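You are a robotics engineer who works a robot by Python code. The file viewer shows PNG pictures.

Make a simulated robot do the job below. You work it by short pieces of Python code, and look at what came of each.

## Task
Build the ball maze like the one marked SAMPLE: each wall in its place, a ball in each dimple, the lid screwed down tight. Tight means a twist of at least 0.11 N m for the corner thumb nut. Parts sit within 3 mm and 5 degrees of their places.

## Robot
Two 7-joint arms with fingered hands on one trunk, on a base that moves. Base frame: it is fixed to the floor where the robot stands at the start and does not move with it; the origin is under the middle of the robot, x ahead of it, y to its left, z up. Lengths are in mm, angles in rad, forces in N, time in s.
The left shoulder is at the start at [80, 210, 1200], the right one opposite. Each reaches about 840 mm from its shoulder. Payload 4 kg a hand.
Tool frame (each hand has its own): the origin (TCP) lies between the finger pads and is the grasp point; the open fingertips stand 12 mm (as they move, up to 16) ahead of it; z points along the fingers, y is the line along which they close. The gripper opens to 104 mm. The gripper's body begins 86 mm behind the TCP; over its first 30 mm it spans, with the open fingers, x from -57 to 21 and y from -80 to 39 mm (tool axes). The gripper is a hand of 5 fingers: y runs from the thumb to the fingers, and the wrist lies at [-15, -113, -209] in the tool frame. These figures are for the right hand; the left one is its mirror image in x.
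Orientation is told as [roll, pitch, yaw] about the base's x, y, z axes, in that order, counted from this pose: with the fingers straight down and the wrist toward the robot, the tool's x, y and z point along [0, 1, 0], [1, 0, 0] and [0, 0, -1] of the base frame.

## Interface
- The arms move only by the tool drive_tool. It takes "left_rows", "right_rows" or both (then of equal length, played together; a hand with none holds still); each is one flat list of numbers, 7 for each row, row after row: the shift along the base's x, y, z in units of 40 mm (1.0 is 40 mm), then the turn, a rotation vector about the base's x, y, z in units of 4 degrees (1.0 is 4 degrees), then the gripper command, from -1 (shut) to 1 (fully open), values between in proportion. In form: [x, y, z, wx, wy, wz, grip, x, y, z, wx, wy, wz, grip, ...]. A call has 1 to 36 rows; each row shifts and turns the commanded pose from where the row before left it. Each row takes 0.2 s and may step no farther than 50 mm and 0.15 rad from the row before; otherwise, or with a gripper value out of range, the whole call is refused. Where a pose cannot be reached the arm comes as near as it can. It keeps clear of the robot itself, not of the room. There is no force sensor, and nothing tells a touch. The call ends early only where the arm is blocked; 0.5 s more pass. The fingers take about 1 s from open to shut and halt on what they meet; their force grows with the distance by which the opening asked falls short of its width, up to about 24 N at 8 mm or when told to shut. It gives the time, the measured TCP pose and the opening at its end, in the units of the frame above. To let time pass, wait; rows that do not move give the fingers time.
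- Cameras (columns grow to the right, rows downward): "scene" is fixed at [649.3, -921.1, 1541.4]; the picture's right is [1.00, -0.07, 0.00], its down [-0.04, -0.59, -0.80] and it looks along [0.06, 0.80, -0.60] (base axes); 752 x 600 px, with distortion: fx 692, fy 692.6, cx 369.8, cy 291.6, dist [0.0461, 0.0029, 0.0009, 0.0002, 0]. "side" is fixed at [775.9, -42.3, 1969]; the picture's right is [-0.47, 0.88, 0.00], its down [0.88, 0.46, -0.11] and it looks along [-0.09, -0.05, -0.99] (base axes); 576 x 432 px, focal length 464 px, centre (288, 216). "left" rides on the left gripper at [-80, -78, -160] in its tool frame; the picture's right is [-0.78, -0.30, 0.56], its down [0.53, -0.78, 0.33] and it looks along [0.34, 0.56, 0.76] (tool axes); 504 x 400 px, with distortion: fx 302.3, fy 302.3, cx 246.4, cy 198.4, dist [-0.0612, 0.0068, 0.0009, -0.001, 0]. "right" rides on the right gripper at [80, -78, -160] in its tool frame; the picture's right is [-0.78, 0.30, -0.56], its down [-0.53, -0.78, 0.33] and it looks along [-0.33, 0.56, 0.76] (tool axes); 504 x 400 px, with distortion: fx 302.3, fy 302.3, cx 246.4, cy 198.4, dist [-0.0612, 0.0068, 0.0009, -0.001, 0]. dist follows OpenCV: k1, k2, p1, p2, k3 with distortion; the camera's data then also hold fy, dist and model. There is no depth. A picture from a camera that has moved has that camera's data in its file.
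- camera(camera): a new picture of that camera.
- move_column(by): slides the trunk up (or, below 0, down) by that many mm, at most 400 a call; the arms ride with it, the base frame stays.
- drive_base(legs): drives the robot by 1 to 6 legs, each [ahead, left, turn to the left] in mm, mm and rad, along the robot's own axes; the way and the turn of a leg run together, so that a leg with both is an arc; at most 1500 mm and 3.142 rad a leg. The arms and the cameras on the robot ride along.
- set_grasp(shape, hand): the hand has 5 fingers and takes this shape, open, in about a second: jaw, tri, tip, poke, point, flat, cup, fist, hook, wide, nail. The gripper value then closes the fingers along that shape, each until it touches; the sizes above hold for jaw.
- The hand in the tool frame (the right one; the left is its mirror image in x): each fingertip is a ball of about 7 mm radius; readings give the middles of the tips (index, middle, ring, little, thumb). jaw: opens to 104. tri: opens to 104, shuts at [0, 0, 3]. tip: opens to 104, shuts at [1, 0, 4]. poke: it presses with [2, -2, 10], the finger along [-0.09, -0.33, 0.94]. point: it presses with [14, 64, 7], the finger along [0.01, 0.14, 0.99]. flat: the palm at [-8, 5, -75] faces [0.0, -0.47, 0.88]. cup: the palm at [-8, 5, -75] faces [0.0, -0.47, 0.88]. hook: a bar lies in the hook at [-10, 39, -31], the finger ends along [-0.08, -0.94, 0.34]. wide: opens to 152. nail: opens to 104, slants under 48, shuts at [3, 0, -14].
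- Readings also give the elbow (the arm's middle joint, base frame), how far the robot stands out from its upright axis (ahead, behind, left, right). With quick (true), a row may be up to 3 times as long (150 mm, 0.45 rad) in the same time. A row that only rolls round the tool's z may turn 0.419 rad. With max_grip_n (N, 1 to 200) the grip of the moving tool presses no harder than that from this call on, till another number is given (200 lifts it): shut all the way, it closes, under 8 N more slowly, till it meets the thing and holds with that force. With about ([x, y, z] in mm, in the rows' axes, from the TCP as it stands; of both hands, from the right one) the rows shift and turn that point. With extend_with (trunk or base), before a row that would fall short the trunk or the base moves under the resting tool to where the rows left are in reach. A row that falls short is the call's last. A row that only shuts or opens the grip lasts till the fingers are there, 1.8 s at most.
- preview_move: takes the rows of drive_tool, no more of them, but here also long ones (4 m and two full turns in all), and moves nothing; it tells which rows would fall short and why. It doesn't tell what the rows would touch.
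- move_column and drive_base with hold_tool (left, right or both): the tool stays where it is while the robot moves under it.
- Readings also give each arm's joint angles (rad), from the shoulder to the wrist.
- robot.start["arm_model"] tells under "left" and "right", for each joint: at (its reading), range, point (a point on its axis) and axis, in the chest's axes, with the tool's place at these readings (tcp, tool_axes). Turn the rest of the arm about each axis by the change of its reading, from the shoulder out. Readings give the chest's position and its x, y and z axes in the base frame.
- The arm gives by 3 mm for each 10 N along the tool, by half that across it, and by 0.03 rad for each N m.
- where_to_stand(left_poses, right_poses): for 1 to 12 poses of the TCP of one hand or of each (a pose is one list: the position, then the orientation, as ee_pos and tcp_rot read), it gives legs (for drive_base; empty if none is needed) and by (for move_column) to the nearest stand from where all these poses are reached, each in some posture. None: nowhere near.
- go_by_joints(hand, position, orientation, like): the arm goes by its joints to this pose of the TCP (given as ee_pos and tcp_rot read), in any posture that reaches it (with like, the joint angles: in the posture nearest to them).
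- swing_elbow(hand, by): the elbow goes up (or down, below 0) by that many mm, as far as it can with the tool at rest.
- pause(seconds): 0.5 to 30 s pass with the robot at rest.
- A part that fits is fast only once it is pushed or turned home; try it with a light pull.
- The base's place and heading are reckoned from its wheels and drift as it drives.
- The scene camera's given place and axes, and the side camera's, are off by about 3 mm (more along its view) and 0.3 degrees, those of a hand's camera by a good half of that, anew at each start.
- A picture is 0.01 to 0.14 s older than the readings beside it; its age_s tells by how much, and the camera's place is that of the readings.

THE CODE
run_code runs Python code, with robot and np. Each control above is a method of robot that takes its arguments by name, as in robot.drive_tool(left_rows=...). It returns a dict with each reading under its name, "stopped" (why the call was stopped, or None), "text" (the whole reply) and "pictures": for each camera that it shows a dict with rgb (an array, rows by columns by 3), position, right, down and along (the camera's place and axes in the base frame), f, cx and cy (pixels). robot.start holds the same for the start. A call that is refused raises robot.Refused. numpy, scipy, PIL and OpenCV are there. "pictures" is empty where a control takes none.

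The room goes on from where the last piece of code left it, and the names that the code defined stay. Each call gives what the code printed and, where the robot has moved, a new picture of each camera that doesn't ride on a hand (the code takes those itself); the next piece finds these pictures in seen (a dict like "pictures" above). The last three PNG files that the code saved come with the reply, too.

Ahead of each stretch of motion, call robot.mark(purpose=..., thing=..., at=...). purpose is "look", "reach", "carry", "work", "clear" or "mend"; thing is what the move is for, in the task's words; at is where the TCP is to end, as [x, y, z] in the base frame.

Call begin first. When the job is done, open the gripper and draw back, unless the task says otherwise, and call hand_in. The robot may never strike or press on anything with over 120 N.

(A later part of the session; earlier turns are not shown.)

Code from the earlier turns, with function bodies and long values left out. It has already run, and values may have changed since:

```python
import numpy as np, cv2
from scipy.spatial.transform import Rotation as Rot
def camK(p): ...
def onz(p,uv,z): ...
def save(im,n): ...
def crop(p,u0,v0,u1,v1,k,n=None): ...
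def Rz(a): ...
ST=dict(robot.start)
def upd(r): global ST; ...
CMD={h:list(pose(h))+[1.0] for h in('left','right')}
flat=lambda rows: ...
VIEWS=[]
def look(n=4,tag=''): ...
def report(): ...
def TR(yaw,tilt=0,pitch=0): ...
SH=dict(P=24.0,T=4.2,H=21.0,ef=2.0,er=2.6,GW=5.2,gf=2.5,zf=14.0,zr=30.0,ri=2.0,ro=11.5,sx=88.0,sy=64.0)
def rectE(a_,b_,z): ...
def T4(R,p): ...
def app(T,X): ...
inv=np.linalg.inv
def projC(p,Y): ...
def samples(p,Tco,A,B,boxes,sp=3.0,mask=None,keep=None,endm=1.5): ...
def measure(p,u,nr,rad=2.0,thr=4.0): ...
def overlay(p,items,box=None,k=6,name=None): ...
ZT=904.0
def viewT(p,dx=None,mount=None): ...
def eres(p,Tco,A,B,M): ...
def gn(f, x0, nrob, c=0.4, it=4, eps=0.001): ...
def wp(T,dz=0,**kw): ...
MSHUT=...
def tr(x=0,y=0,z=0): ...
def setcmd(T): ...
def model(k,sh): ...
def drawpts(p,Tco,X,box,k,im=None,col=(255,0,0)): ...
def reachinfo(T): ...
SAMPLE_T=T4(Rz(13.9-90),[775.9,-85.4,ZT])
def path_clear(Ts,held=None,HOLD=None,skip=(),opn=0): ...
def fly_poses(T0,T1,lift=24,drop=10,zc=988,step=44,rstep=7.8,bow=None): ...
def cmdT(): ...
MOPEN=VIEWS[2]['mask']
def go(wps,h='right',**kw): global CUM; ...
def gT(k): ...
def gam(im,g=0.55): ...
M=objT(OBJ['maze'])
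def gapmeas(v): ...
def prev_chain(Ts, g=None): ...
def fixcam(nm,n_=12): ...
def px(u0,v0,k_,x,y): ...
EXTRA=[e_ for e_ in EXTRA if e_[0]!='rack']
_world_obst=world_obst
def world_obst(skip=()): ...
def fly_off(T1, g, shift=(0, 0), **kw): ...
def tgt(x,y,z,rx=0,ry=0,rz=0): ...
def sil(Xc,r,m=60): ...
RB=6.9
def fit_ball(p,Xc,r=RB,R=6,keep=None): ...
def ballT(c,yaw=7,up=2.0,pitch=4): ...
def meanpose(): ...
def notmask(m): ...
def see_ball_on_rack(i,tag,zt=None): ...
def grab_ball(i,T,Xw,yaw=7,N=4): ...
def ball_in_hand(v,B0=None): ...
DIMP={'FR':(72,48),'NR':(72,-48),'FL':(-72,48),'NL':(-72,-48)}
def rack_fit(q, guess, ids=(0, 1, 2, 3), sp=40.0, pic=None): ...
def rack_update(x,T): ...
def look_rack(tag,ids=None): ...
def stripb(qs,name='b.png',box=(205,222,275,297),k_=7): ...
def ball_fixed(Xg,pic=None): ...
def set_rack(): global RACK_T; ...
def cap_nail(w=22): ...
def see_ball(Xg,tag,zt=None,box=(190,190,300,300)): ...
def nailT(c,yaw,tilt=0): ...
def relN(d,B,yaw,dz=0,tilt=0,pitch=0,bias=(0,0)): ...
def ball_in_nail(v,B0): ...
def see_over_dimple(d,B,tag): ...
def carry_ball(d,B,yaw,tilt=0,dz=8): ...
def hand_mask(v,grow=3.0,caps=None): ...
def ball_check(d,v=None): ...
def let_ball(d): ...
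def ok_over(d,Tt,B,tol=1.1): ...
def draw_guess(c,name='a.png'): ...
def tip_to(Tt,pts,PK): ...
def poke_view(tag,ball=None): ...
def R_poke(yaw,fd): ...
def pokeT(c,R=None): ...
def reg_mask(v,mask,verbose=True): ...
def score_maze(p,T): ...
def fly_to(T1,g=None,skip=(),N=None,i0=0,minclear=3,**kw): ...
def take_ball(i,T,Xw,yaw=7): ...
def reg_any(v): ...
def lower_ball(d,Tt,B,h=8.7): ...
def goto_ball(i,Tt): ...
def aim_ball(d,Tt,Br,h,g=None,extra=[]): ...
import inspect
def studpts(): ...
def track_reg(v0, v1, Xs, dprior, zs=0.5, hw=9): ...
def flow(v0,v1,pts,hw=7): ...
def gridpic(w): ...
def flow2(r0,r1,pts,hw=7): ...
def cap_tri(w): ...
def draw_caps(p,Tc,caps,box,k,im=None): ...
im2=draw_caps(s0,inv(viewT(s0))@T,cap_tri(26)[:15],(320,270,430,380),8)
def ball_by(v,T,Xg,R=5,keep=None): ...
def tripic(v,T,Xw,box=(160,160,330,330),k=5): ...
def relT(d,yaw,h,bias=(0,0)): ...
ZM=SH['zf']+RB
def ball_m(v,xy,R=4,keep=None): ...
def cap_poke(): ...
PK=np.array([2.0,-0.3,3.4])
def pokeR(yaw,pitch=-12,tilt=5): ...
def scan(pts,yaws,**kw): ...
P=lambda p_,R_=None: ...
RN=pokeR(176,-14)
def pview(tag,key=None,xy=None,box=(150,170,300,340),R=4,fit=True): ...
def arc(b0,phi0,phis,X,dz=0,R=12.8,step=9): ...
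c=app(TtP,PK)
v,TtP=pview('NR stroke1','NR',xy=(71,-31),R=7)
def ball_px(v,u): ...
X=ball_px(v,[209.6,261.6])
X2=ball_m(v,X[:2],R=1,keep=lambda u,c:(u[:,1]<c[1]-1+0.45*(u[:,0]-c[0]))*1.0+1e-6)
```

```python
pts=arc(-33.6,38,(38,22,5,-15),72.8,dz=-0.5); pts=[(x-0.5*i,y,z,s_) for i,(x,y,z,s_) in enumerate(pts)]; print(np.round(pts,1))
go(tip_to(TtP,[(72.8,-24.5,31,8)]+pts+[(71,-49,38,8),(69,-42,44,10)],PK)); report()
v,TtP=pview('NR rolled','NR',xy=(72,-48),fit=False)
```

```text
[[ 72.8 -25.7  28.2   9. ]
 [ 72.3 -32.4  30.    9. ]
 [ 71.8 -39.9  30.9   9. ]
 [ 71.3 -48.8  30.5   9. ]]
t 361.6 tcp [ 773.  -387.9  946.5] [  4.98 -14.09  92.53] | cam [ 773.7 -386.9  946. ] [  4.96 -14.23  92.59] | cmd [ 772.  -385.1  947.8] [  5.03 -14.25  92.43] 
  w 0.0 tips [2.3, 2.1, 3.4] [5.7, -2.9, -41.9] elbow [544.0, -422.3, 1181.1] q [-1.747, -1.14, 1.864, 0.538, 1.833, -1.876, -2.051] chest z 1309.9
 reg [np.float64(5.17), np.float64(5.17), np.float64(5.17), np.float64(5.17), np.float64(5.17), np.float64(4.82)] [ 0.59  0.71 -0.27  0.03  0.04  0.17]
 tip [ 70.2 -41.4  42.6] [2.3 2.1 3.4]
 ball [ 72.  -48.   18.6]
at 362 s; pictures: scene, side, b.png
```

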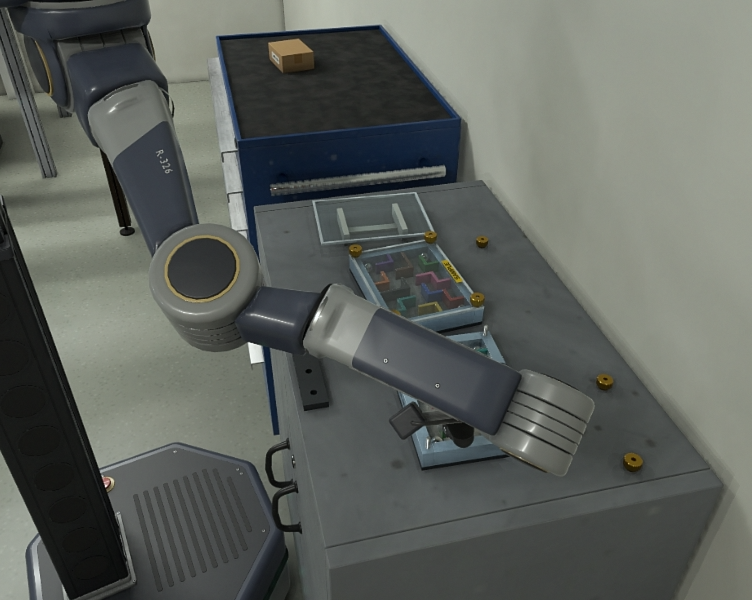

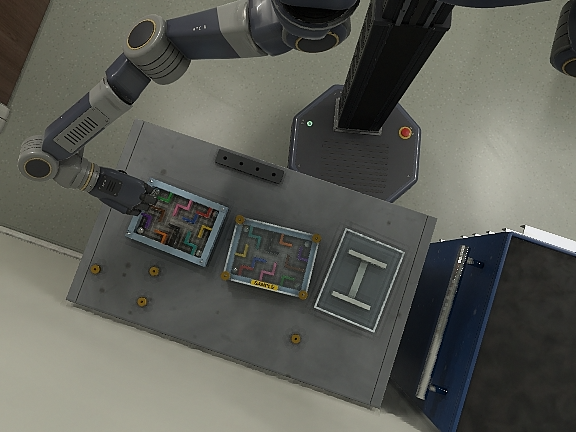

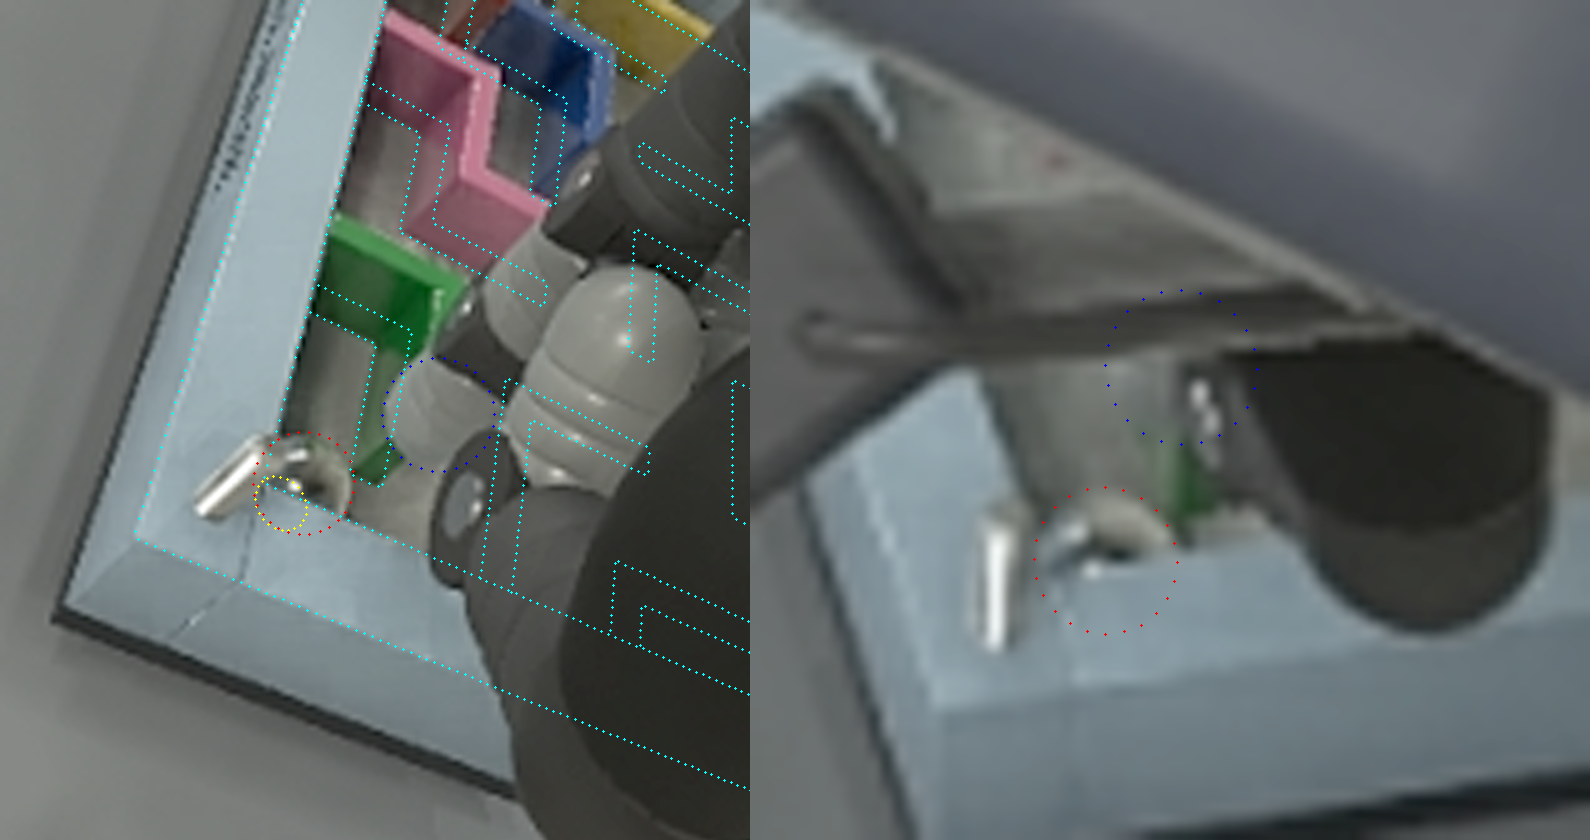

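```python
s=fixcam('scene',12); s0=dict(s,dx=np.zeros(6)); d=fixcam('side',12); d0=dict(d,dx=np.zeros(6))
save(gam(crop(s0,300,180,450,260,10),.8),'a.png'); save(gam(crop(d0,300,215,420,345,9),.8),'b.png'); save(gam(crop(VIEWS[157],20,0,340,170,5),.9),'c.png')
```

```text
at 362 s; pictures: a.png, b.png, c.png
```

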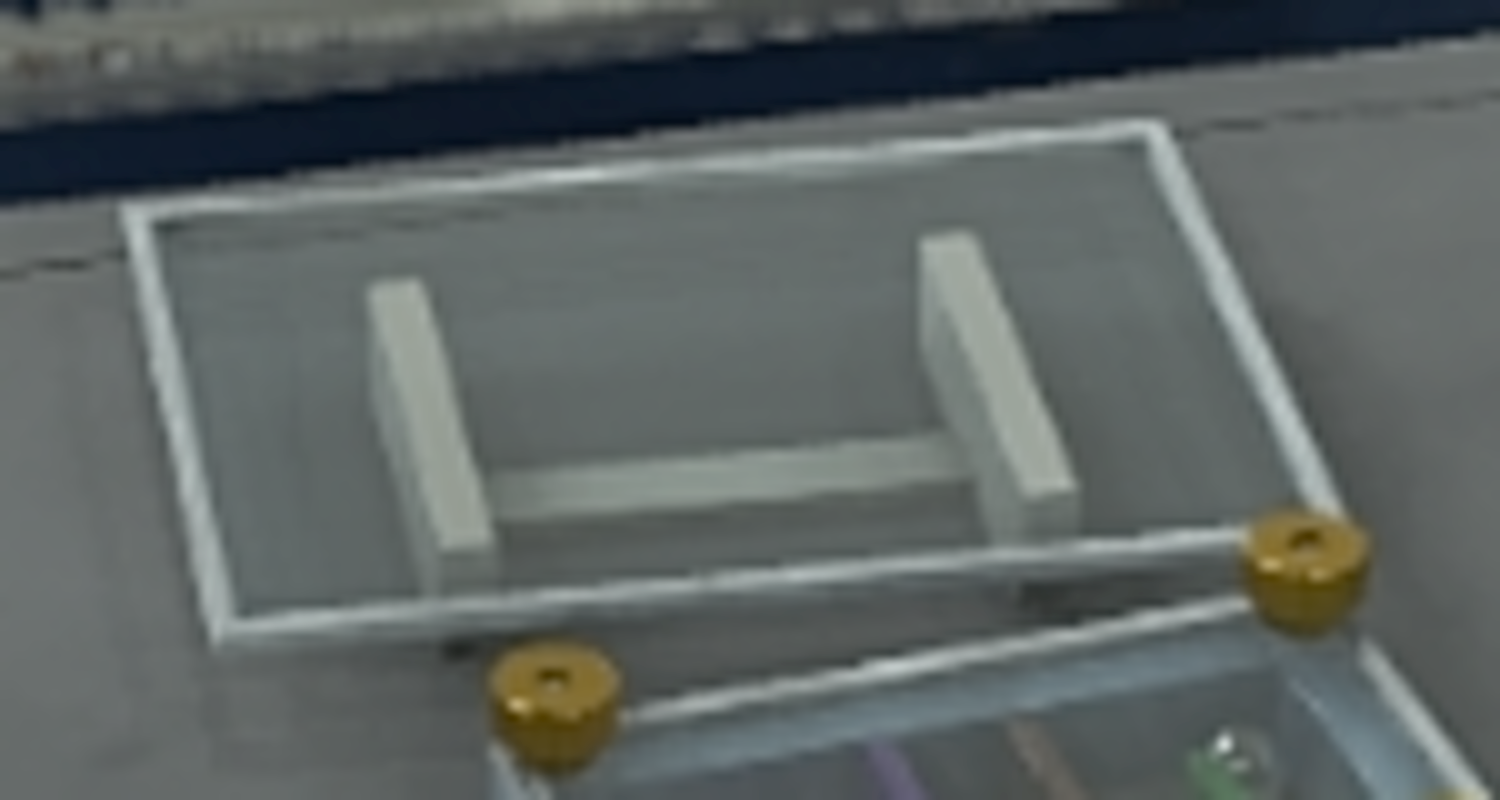

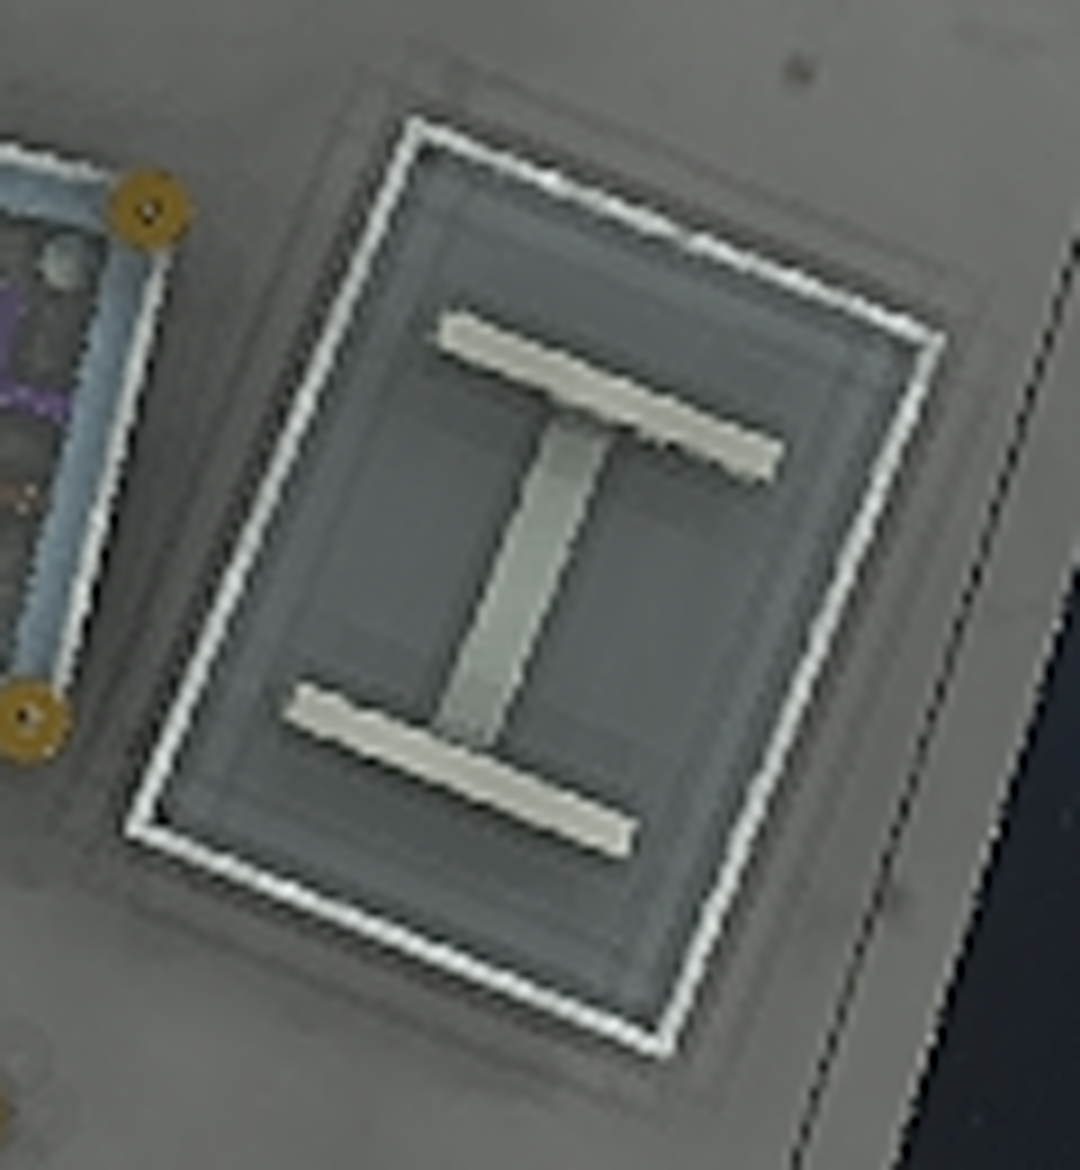

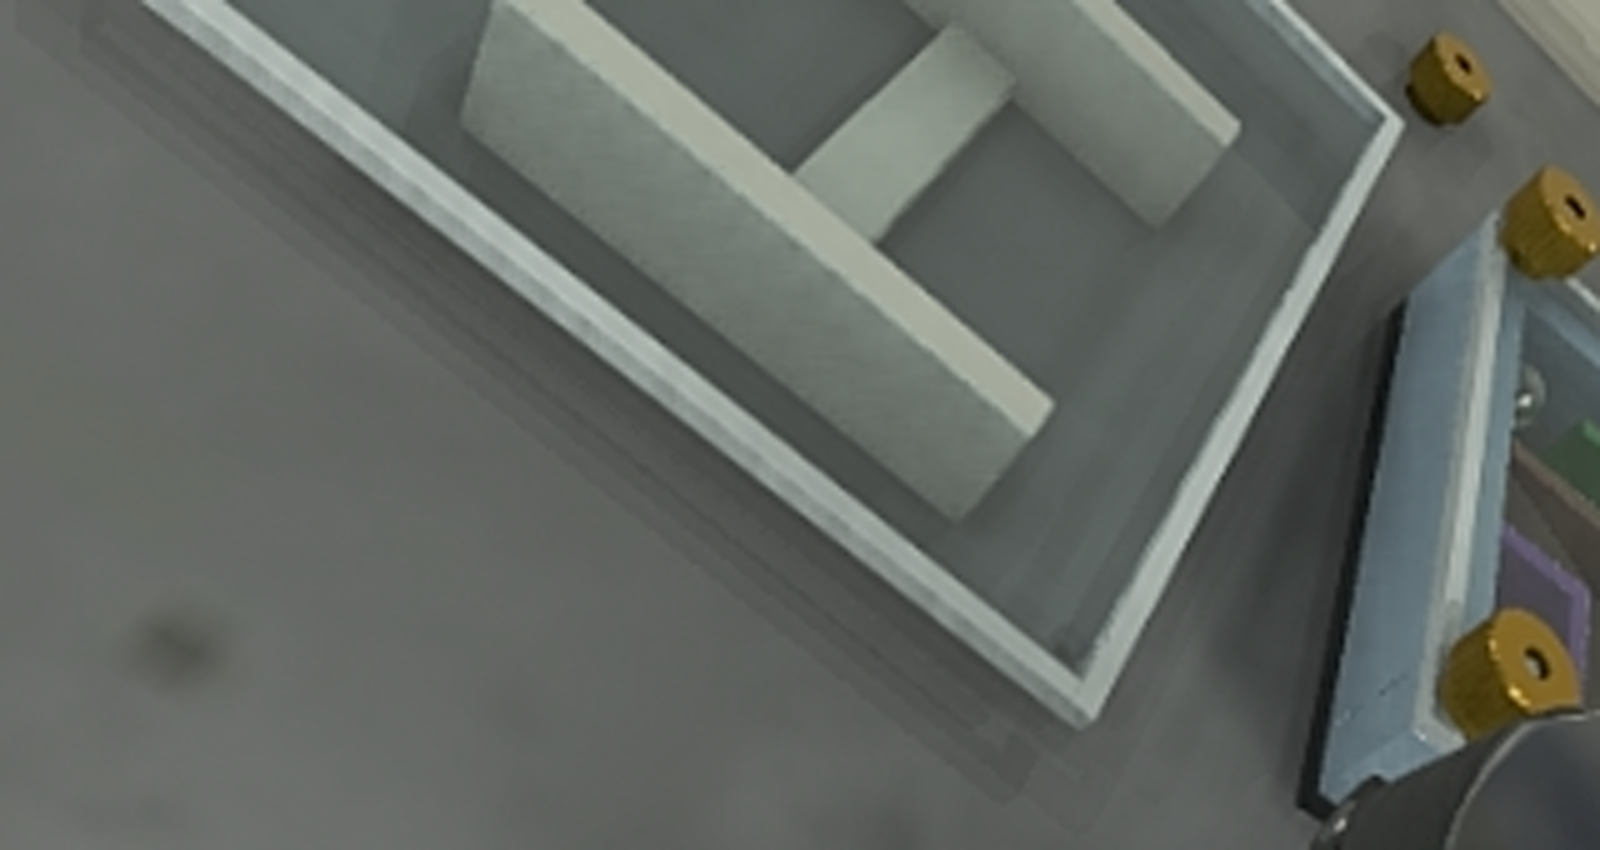

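```python
def stretch(im,lo=2,hi=80):
    g=im.astype(float); a,b=np.percentile(g,[lo,hi]); return np.clip((g-a)/(b-a)*255,0,255).astype(np.uint8)
w=VIEWS[157]; save(np.hstack([stretch(crop(w,215,110,255,150,18)),stretch(crop(VIEWS[160],225,105,265,145,18))]),'c.png')
for uv in [(217,638),(122,205),(1165,120)]: print(onz(s,np.array(uv)/10+[300,180]-.5,ZT+30).round(1))
for uv in [(410,115),(946,337),(668,1060),(124,833)]: print(onz(d,np.array(uv)/9+[300,215]-.5,ZT+30).round(1))
```

```text
[640.6  29.3 930.6]
[627.  173.3 930.6]
[817.4 188.9 930.6]
[640.6  32.4 930.6]
[628.5 175.2 930.6]
[817.8 192.2 930.6]
[830.5  49.7 930.6]
at 362 s; pictures: c.png
```

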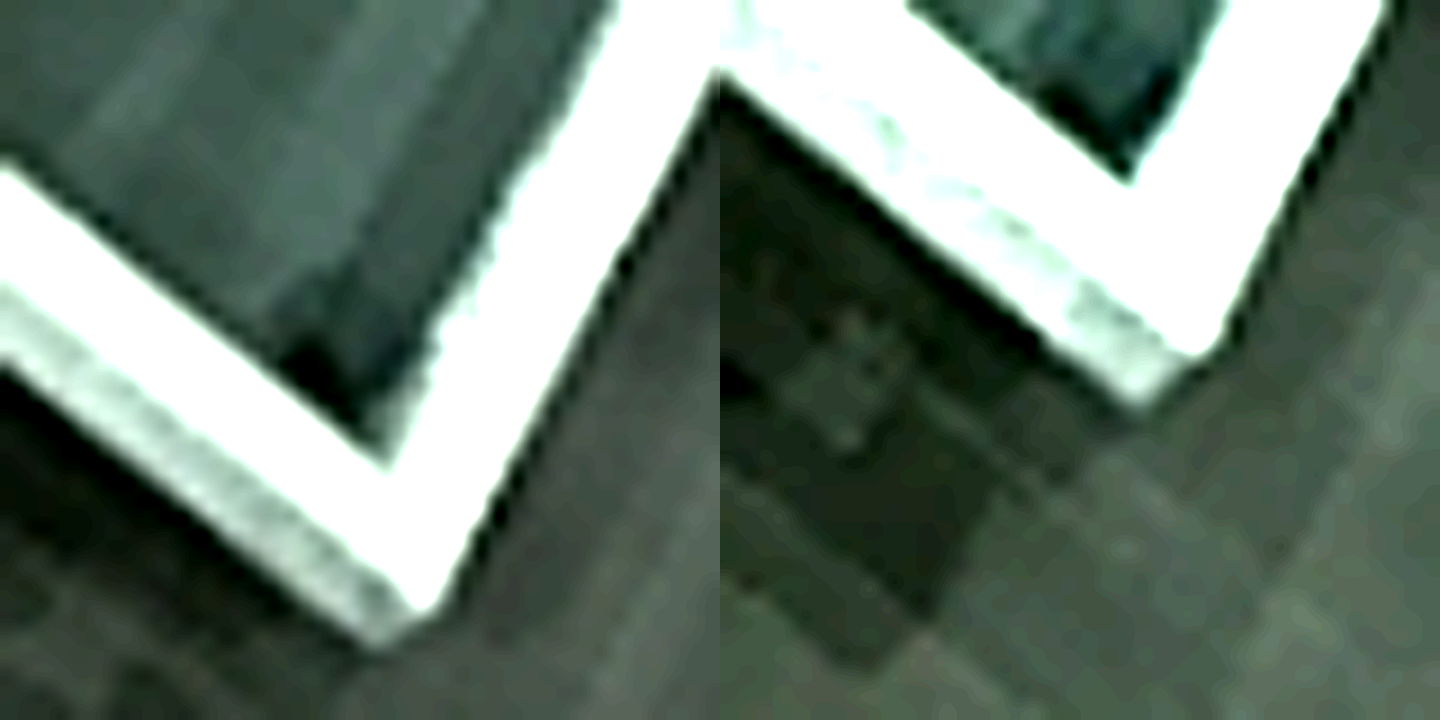

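```python
LID=dict(a=95.5,b=71.5,t=3.0,w=4.3)
def lid_model(L=None):
    L=LID if L is None else L; a,b,t,w=L['a'],L['b'],L['t'],L['w']; A=[];B=[]
    for e in (rectE(a,b,0),rectE(a,b,-t),rectE(a-w,b-w,0),rectE(a-w,b-w,-t)): A.append(e[0]);B.append(e[1])
    bx=[(np.array([-a,-b,-t]),np.array([-a+w,b,0])),(np.array([a-w,-b,-t]),np.array([a,b,0])),(np.array([-a,-b,-t]),np.array([a,-b+w,0])),(np.array([-a,b-w,-t]),np.array([a,b,0]))]
    return np.vstack(A),np.vstack(B),bx
if '_model0' not in globals(): _model0=model
def model(k,sh): return lid_model() if k=='lid' else _model0(k,sh)
def sil_edges(p,Tco):
    # keep only silhouette edges of the white strips (the fold between top and side is weak)
    A,B,bx=lid_model(); C=inv(Tco)[:3,3]; keep=[]
    for i in range(16):
        m=(A[i]+B[i])/2; nrm=np.zeros(3); ax=0 if abs(A[i][0]-B[i][0])<1e-6 else 1; nrm[ax]=np.sign(m[ax])*(1 if i<8 else -1)
        face=(C-m)@nrm>0; top=(i//4)%2==0; keep.append(bool(face!=top))
    return keep
def lid_meas(p,Tco,rad,mask=None):
    A,B,bx=lid_model(); I,t,u,nr=samples(p,Tco,A,B,[],2.0,mask,sil_edges(p,Tco))
    if len(I)<4: return None
    off,w=measure(p,u,nr,rad); ok=w>0; return I[ok],t[ok],(u+off[:,None]*nr)[ok],nr[ok],w[ok]
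hv=[VIEWS[157],VIEWS[160],VIEWS[162]]
for w in hv: w['dx']=np.zeros(6)
views=[(s0,viewT(s0),None),(d0,viewT(d0),None)]+[(w,viewT(w),MSHUT|MOPEN) for w in hv]
x=np.array([729.2,111.5,ZT+30,5.0,95.5,71.5,3.0,4.3]+[0]*3*len(views)+[0]*len(views),float); x00=x.copy()
def unpack(x):
    L=dict(a=x[4],b=x[5],t=x[6],w=x[7]); TL=T4(Rz(x[3]),x[:3]); return L,TL
for rad in (3,2,1.5,1.2):
    L,TL=unpack(x); LID.update(L); nv=len(views)
    Ms=[lid_meas(p,inv(tr(*x[8+3*i:11+3*i])@Tv)@TL,rad,mk) for i,(p,Tv,mk) in enumerate(views)]
    def f(y):
        L,TL=unpack(y); A,B,_=lid_model(L); rs=[]
        for i,(p,Tv,mk) in enumerate(views):
            Tco=inv(tr(*y[8+3*i:11+3*i])@Tv)@TL; r=eres(p,Tco,A,B,Ms[i])
            sg=np.array([1 if k<8 else -1 for k in Ms[i][0]]); X=(A[Ms[i][0]]+B[Ms[i][0]])/2; out=np.sign(((projC(p,app(Tco,X*[1.02,1.02,1]))-projC(p,app(Tco,X)))*Ms[i][3]).sum(1))
            rs.append(r+y[8+3*nv+i]*sg*out)
        return np.concatenate(rs),np.concatenate([m[4] for m in Ms]),np.r_[(y[:8]-x00[:8])/[10,10,10,5,3,3,1.5,1.5],y[8:8+3*nv]/1.0,y[8+3*nv:]/.3]
    x,sd,r=gn(f,x,0,c=rad/4,it=3)
print(x.round(2),sd[:8].round(2),np.median(np.abs(r)),'top over table',x[2]-ZT)
L,TL=unpack(x); LID.update(L)
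ims=[overlay(p,[(inv(tr(*x[8+3*i:11+3*i])@Tv)@TL,lid_model())],bx_,k_) for i,((p,Tv,mk),bx_,k_) in enumerate(zip(views[:3],[(300,180,450,260),(300,215,420,345),(150,0,330,160)],(8,7,6)))]
save(gam(ims[0]),'a.png'); save(gam(ims[1]),'b.png'); save(gam(ims[2]),'c.png')
```

```text
[728.64 113.11 928.51   5.18  95.63  71.73  -0.11   4.39   0.22   0.01   0.16  -0.32   0.4    0.01   0.29   0.14   0.96  -0.07  -0.73  -0.18  -0.11   0.16  -0.93   0.15
  -0.1    0.01  -0.     0.  ] [0.5  0.51 0.59 0.02 0.15 0.14 0.09 0.17] 0.06815891144109631 top over table 27.87805725414148
at 362 s; pictures: a.png, b.png, c.png
```

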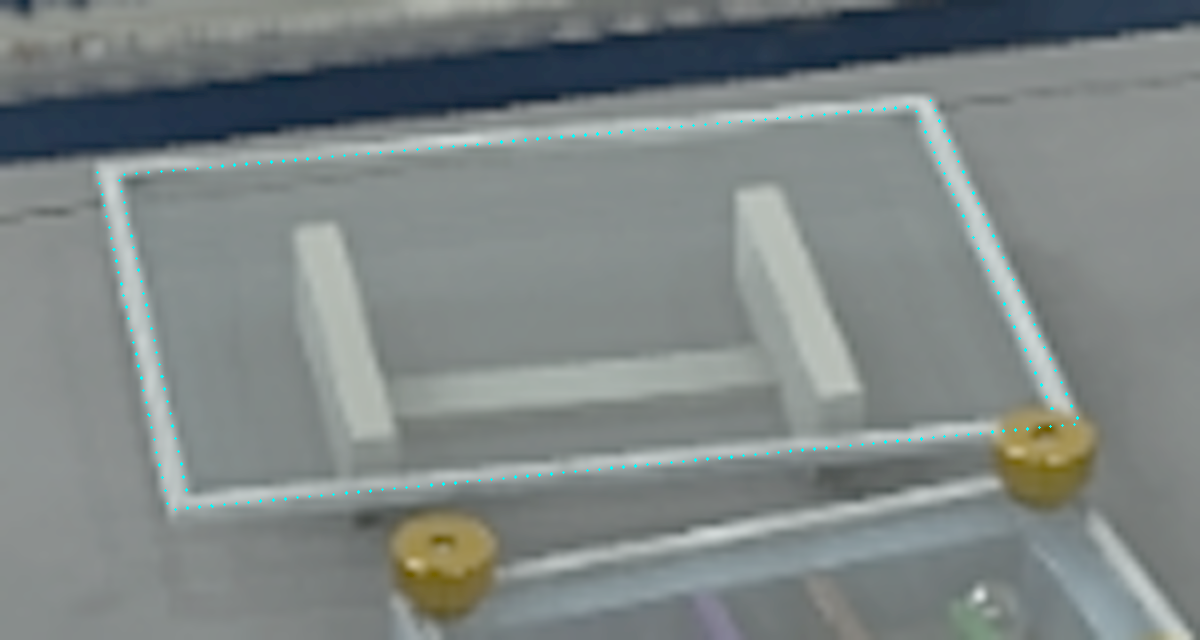

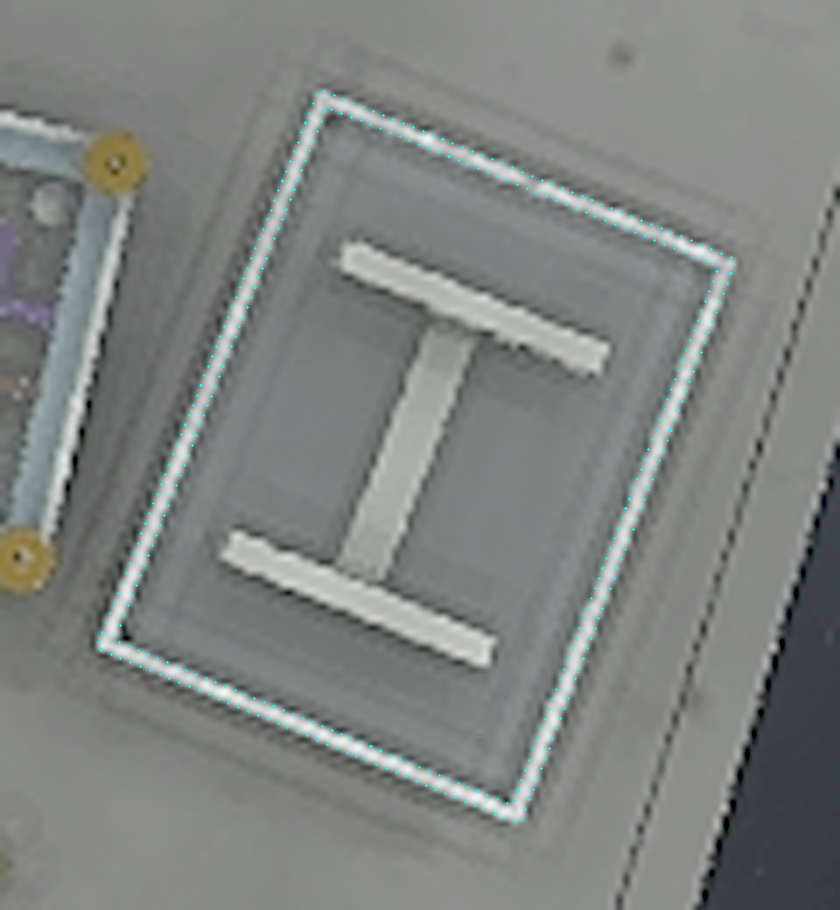

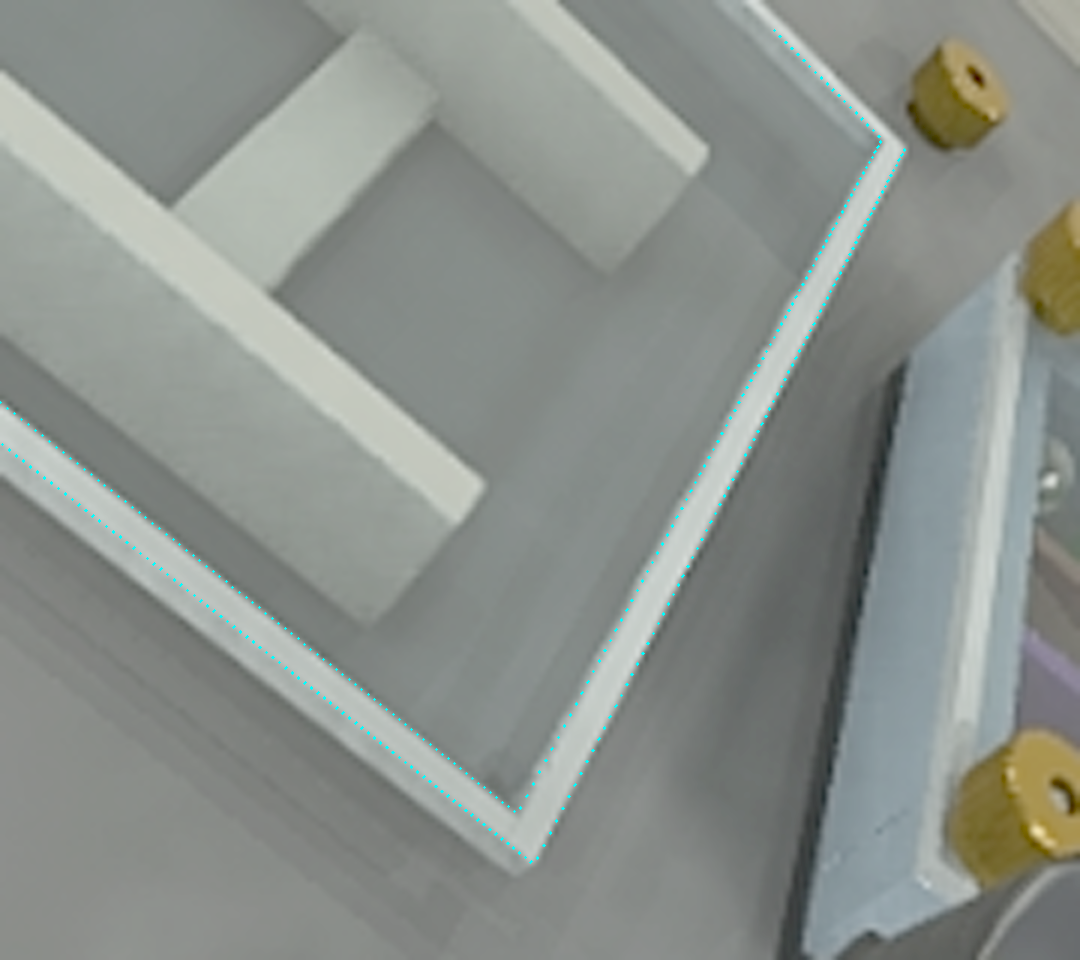

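```python
x[6]=3.8; x00=x.copy(); x00[8:]=0
for rad in (1.5,1.2,1.0):
    L,TL=unpack(x); LID.update(L)
    Ms=[lid_meas(p,inv(tr(*x[8+3*i:11+3*i])@Tv)@TL,rad,mk) for i,(p,Tv,mk) in enumerate(views)]
    x,sd,r=gn(f,x,0,c=rad/4,it=3)
print(x.round(2),sd[:8].round(2),np.median(np.abs(r)),'top over table',x[2]-ZT)
L,TL=unpack(x); LID.update(L)
ims=[overlay(p,[(inv(tr(*x[8+3*i:11+3*i])@Tv)@TL,lid_model())],bx_,k_) for i,((p,Tv,mk),bx_,k_) in enumerate(zip(views[:3],[(300,180,450,260),(300,215,420,345),(190,80,290,160)],(8,7,12)))]
save(gam(ims[0]),'a.png'); save(gam(ims[2]),'c.png')
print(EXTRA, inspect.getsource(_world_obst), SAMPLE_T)
```

```text
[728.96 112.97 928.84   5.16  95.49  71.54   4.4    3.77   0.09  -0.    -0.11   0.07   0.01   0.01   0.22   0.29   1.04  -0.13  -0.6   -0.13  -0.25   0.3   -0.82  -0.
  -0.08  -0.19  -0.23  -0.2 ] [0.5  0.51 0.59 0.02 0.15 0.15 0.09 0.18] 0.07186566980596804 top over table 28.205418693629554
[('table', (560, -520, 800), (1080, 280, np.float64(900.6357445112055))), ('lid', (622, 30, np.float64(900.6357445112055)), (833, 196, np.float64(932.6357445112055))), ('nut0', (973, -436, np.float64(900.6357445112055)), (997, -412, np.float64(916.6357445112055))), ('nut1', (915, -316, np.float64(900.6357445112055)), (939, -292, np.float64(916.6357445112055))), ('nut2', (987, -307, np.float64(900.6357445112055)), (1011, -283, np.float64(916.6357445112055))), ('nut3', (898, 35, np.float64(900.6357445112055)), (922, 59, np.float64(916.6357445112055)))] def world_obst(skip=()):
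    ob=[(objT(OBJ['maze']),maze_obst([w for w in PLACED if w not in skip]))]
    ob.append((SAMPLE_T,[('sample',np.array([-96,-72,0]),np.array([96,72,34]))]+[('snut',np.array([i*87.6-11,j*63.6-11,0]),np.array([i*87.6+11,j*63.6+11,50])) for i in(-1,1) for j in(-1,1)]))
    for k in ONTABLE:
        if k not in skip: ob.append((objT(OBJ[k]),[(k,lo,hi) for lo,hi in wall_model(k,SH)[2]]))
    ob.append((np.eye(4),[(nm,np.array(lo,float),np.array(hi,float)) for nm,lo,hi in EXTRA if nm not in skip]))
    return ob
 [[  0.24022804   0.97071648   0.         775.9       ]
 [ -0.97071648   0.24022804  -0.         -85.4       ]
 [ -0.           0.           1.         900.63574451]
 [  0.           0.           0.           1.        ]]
at 362 s; pictures: a.png, c.png
```

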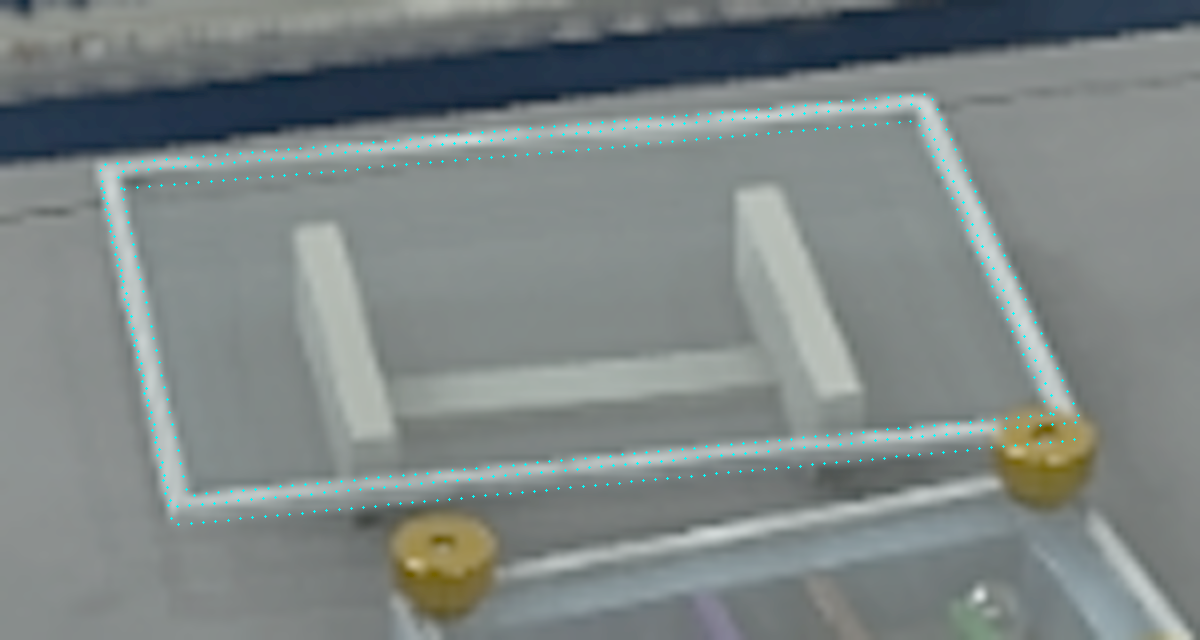

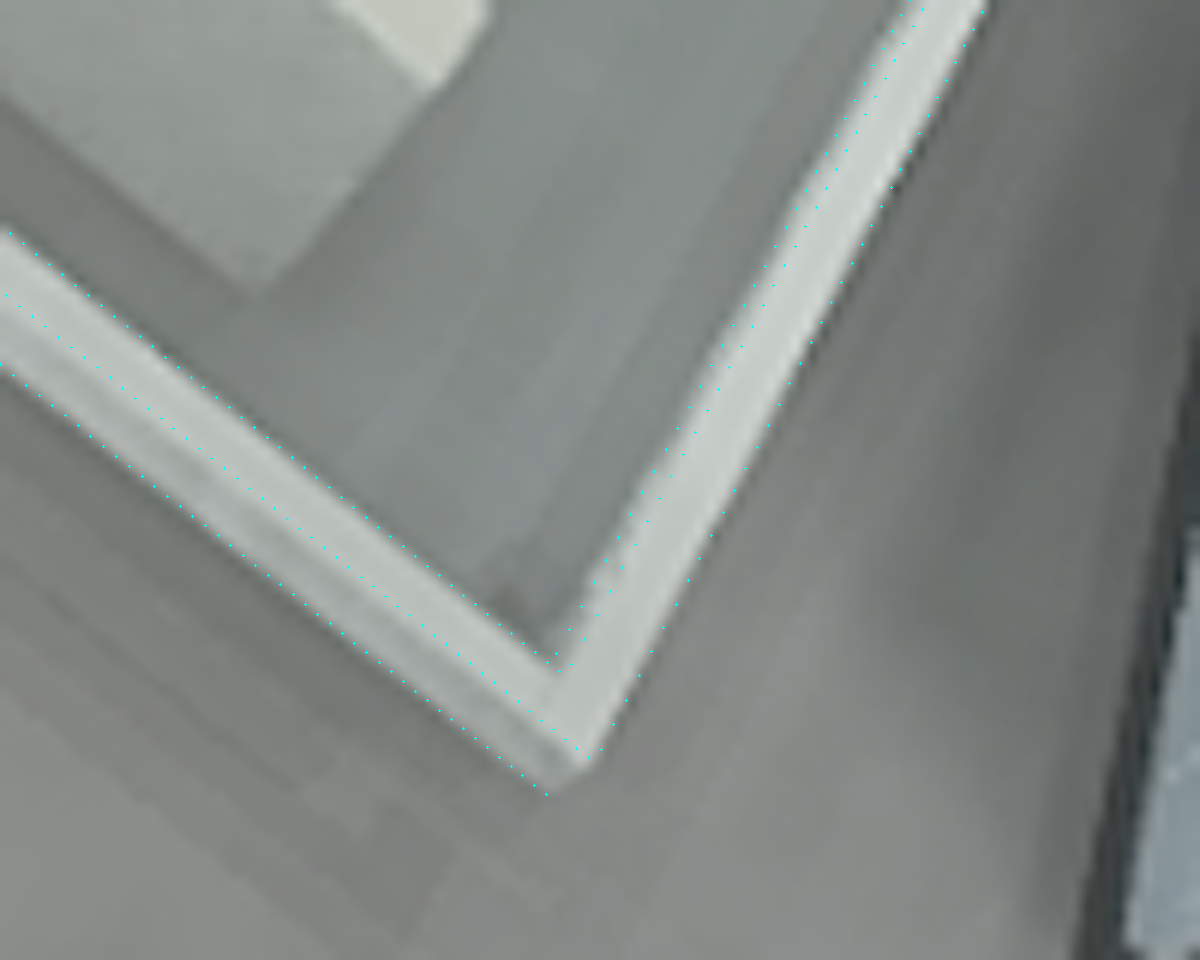

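```python
LID.update(a=95.5,b=71.5,t=4.0,w=4.2); TLID=T4(Rz(5.16),[729.0,113.0,ZT+28.1])
setcmd(M@TtP); RL=TR(95.16); Th=T4(RL,[729+0,113,ZT+85]); TM0=T4(TR(6.38),app(M,[0,0,20]))
prev_chain([Th,tr(0,0,-72)@Th,Th,tr(0,0,70)@TM0,TM0])
robot.mark(purpose='reach',thing='lid',at=[729.0,113.0,float(ZT+14)])
Ts=fly_poses(cmdT(),Th,lift=22,drop=0,zc=ZT+88,step=49); cl=path_clear(Ts); print(len(Ts),cl); assert cl[0][0]>5
go([wp(T_,step=50,rstep=8.55) for T_ in Ts]); report()
upd(robot.set_grasp(shape='wide',hand='right')); CMD['right'][2]=1.0; report(); print(ST['right_fingertips'])
v=look(8,'wide'); save(gam(cv2.resize(v['rgb'],None,fx=3,fy=3,interpolation=cv2.INTER_CUBIC)),'a.png')
d=fixcam('side',12); d0=dict(d,dx=np.zeros(6)); s=fixcam('scene',12); s0=dict(s,dx=np.zeros(6)); im2=crop(d0,120,172,232,272,9).copy()
for dd in DIMP: im2=drawpts(d0,np.eye(4),sil(app(inv(viewT(d0))@M,np.r_[DIMP[dd],SH['zf']+5.6]),RB,20),(120,172,232,272),9,im2)
save(gam(im2,.7),'b.png')
```

```text
8 right hand would fall short: row 2, 3, 4, 5 (row 2: joint 1 at its end (1 is at the shoulder); short by 173.0 mm and 0.087 rad; another posture of the arm reaches the last pose; with extend_with the robot looks for a place from which the rows are in reach)
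right fingertips at the last pose, as now bent (base frame): [[804.0, -310.0, 919.0], [801.0, -322.0, 969.0], [799.0, -338.0, 977.0], [800.0, -350.0, 984.0], [800.0, -306.0, 963.0]]
13 [(15.7, 0, 'idxtip', 'green'), (16.5, 0, 'idxtip', 'rim'), (17.8, 0, 'idxtip', 'stud'), (27.1, 0, 'idxtip', 'brown')]
right hand would fall short: row 10, 11, 12, 13 (row 10: joint 1 at its end (1 is at the shoulder); short by 43.0 mm and 0.017 rad; another posture of the arm reaches the last pose; with extend_with the robot looks for a place from which the rows are in reach)
right fingertips at the last pose, as now bent (base frame): [[726.0, 114.0, 985.0], [738.0, 110.0, 1034.0], [754.0, 108.0, 1042.0], [766.0, 108.0, 1049.0], [723.0, 109.0, 1029.0]]
Traceback (most recent call last):
  File "code249", line 6, in <module>
    go([wp(T_,step=50,rstep=8.55) for T_ in Ts]); report()
    ~~^^^^^^^^^^^^^^^^^^^^^^^^^^^^^^^^^^^^^^^^^^
  File "code47", line 6, in go
    p0=CMD[h][0].copy(); r=_go(wps,h,**kw)
                           ~~~^^^^^^^^^^^^
  File "code13", line 22, in go
    if not t.startswith('every row is in reach'): print(t); raise RuntimeError('not in reach')
                                                            ^^^^^^^^^^^^^^^^^^^^^^^^^^^^^^^^^^
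RuntimeError: not in reach
at 362 s; pictures: scene, side
```

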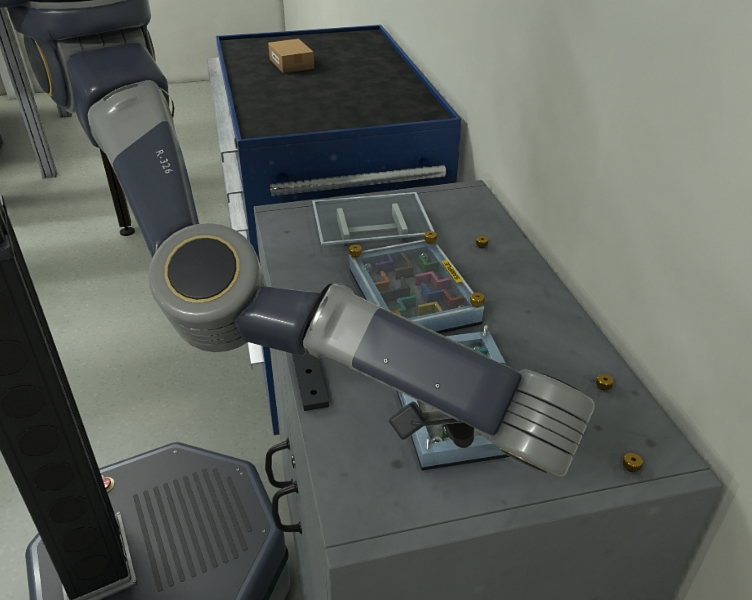

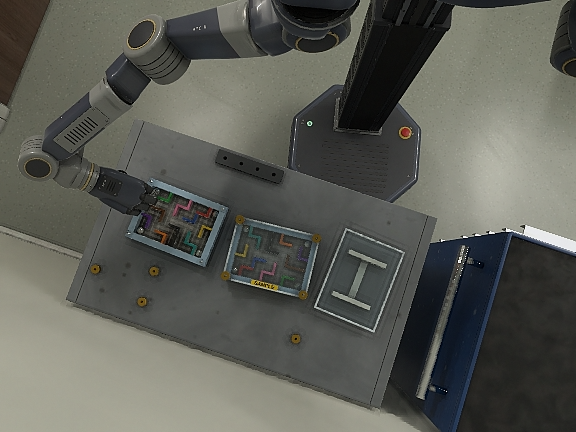

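```python
am=robot.start['arm_model']['right']; print({k:(v_ if k!='joints' else None) for k,v_ in am.items()} if isinstance(am,dict) else am)
print(ST['right_joint angles'], ST["right joints allow a turn about the tool's z of"], ST['chest position'], ST['chest axes'])
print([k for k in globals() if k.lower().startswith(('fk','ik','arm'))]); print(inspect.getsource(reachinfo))
def prev_rows(Ts):
    p,R,g0=CMD['right']; rows=[]
    for T_ in Ts:
        rows.append(np.r_[(T_[:3,3]-p)/40,Rot.from_matrix(T_[:3,:3]@R.T).as_rotvec(degrees=True)/4,g0]); p,R=T_[:3,3],T_[:3,:3]
    return robot.preview_move(right_rows=flat(rows))['text'].split('\n')[0][:330]
Y=lambda yaw,x,y,z:T4(TR(yaw),[x,y,z])
T0=cmdT(); up=tr(0,0,35)@T0
for dip in (70,50,30,10):
    print(dip,prev_rows([up,Y((92+dip)/2,765,-260,988),Y(dip,750,-130,988),Y((95+dip)/2,740,0,988),Y(95.16,729,113,986),Y(95.16,729,113,914),Y(95.16,729,113,986),Y(50,770,-100,990),Y(6.4,804,-311,990),Y(6.4,804,-311,920)]))
print('neg',prev_rows([up,Y(50,765,-260,988),Y(5,750,-130,988),Y(-40,740,0,988),Y(-84.84,729,113,986),Y(-84.84,729,113,914),Y(-84.84,729,113,986),Y(-40,770,-100,990),Y(6.4,804,-311,990),Y(6.4,804,-311,920)]))
```

```text
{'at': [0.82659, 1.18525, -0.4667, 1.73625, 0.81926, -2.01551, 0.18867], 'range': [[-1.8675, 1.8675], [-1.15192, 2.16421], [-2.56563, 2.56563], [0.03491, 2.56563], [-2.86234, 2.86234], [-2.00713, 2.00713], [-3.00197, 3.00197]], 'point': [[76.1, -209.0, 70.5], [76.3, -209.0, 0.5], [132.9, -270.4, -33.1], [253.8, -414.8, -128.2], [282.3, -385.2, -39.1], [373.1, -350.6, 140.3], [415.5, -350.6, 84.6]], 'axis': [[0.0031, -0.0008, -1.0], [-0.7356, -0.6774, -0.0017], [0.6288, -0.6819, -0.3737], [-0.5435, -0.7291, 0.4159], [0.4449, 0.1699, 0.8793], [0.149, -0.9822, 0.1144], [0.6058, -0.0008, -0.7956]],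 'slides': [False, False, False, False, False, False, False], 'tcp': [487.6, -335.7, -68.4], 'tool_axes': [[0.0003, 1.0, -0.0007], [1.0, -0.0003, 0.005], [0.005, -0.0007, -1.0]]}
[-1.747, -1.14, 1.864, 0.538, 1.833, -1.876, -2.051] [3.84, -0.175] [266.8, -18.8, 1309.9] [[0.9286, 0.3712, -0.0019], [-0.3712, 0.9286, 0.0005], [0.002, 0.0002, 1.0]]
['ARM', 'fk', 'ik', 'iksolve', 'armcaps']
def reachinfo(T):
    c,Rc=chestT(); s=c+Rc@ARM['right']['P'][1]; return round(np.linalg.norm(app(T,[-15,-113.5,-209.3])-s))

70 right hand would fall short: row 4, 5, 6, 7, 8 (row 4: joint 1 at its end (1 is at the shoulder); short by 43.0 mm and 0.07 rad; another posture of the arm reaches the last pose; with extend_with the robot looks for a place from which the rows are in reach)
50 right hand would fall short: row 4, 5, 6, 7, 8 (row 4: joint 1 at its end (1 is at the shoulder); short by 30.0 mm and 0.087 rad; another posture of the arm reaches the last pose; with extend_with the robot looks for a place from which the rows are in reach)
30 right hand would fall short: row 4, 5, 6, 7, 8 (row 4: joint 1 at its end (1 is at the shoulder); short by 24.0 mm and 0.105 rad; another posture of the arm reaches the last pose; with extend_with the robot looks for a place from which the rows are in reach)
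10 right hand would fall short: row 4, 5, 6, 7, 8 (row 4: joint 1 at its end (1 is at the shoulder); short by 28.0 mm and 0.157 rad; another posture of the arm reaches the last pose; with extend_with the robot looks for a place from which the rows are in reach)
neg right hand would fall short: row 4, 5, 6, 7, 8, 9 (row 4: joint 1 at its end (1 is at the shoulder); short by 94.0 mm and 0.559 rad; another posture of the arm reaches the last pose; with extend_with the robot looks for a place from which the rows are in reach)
at 362 s; pictures: scene, side
```

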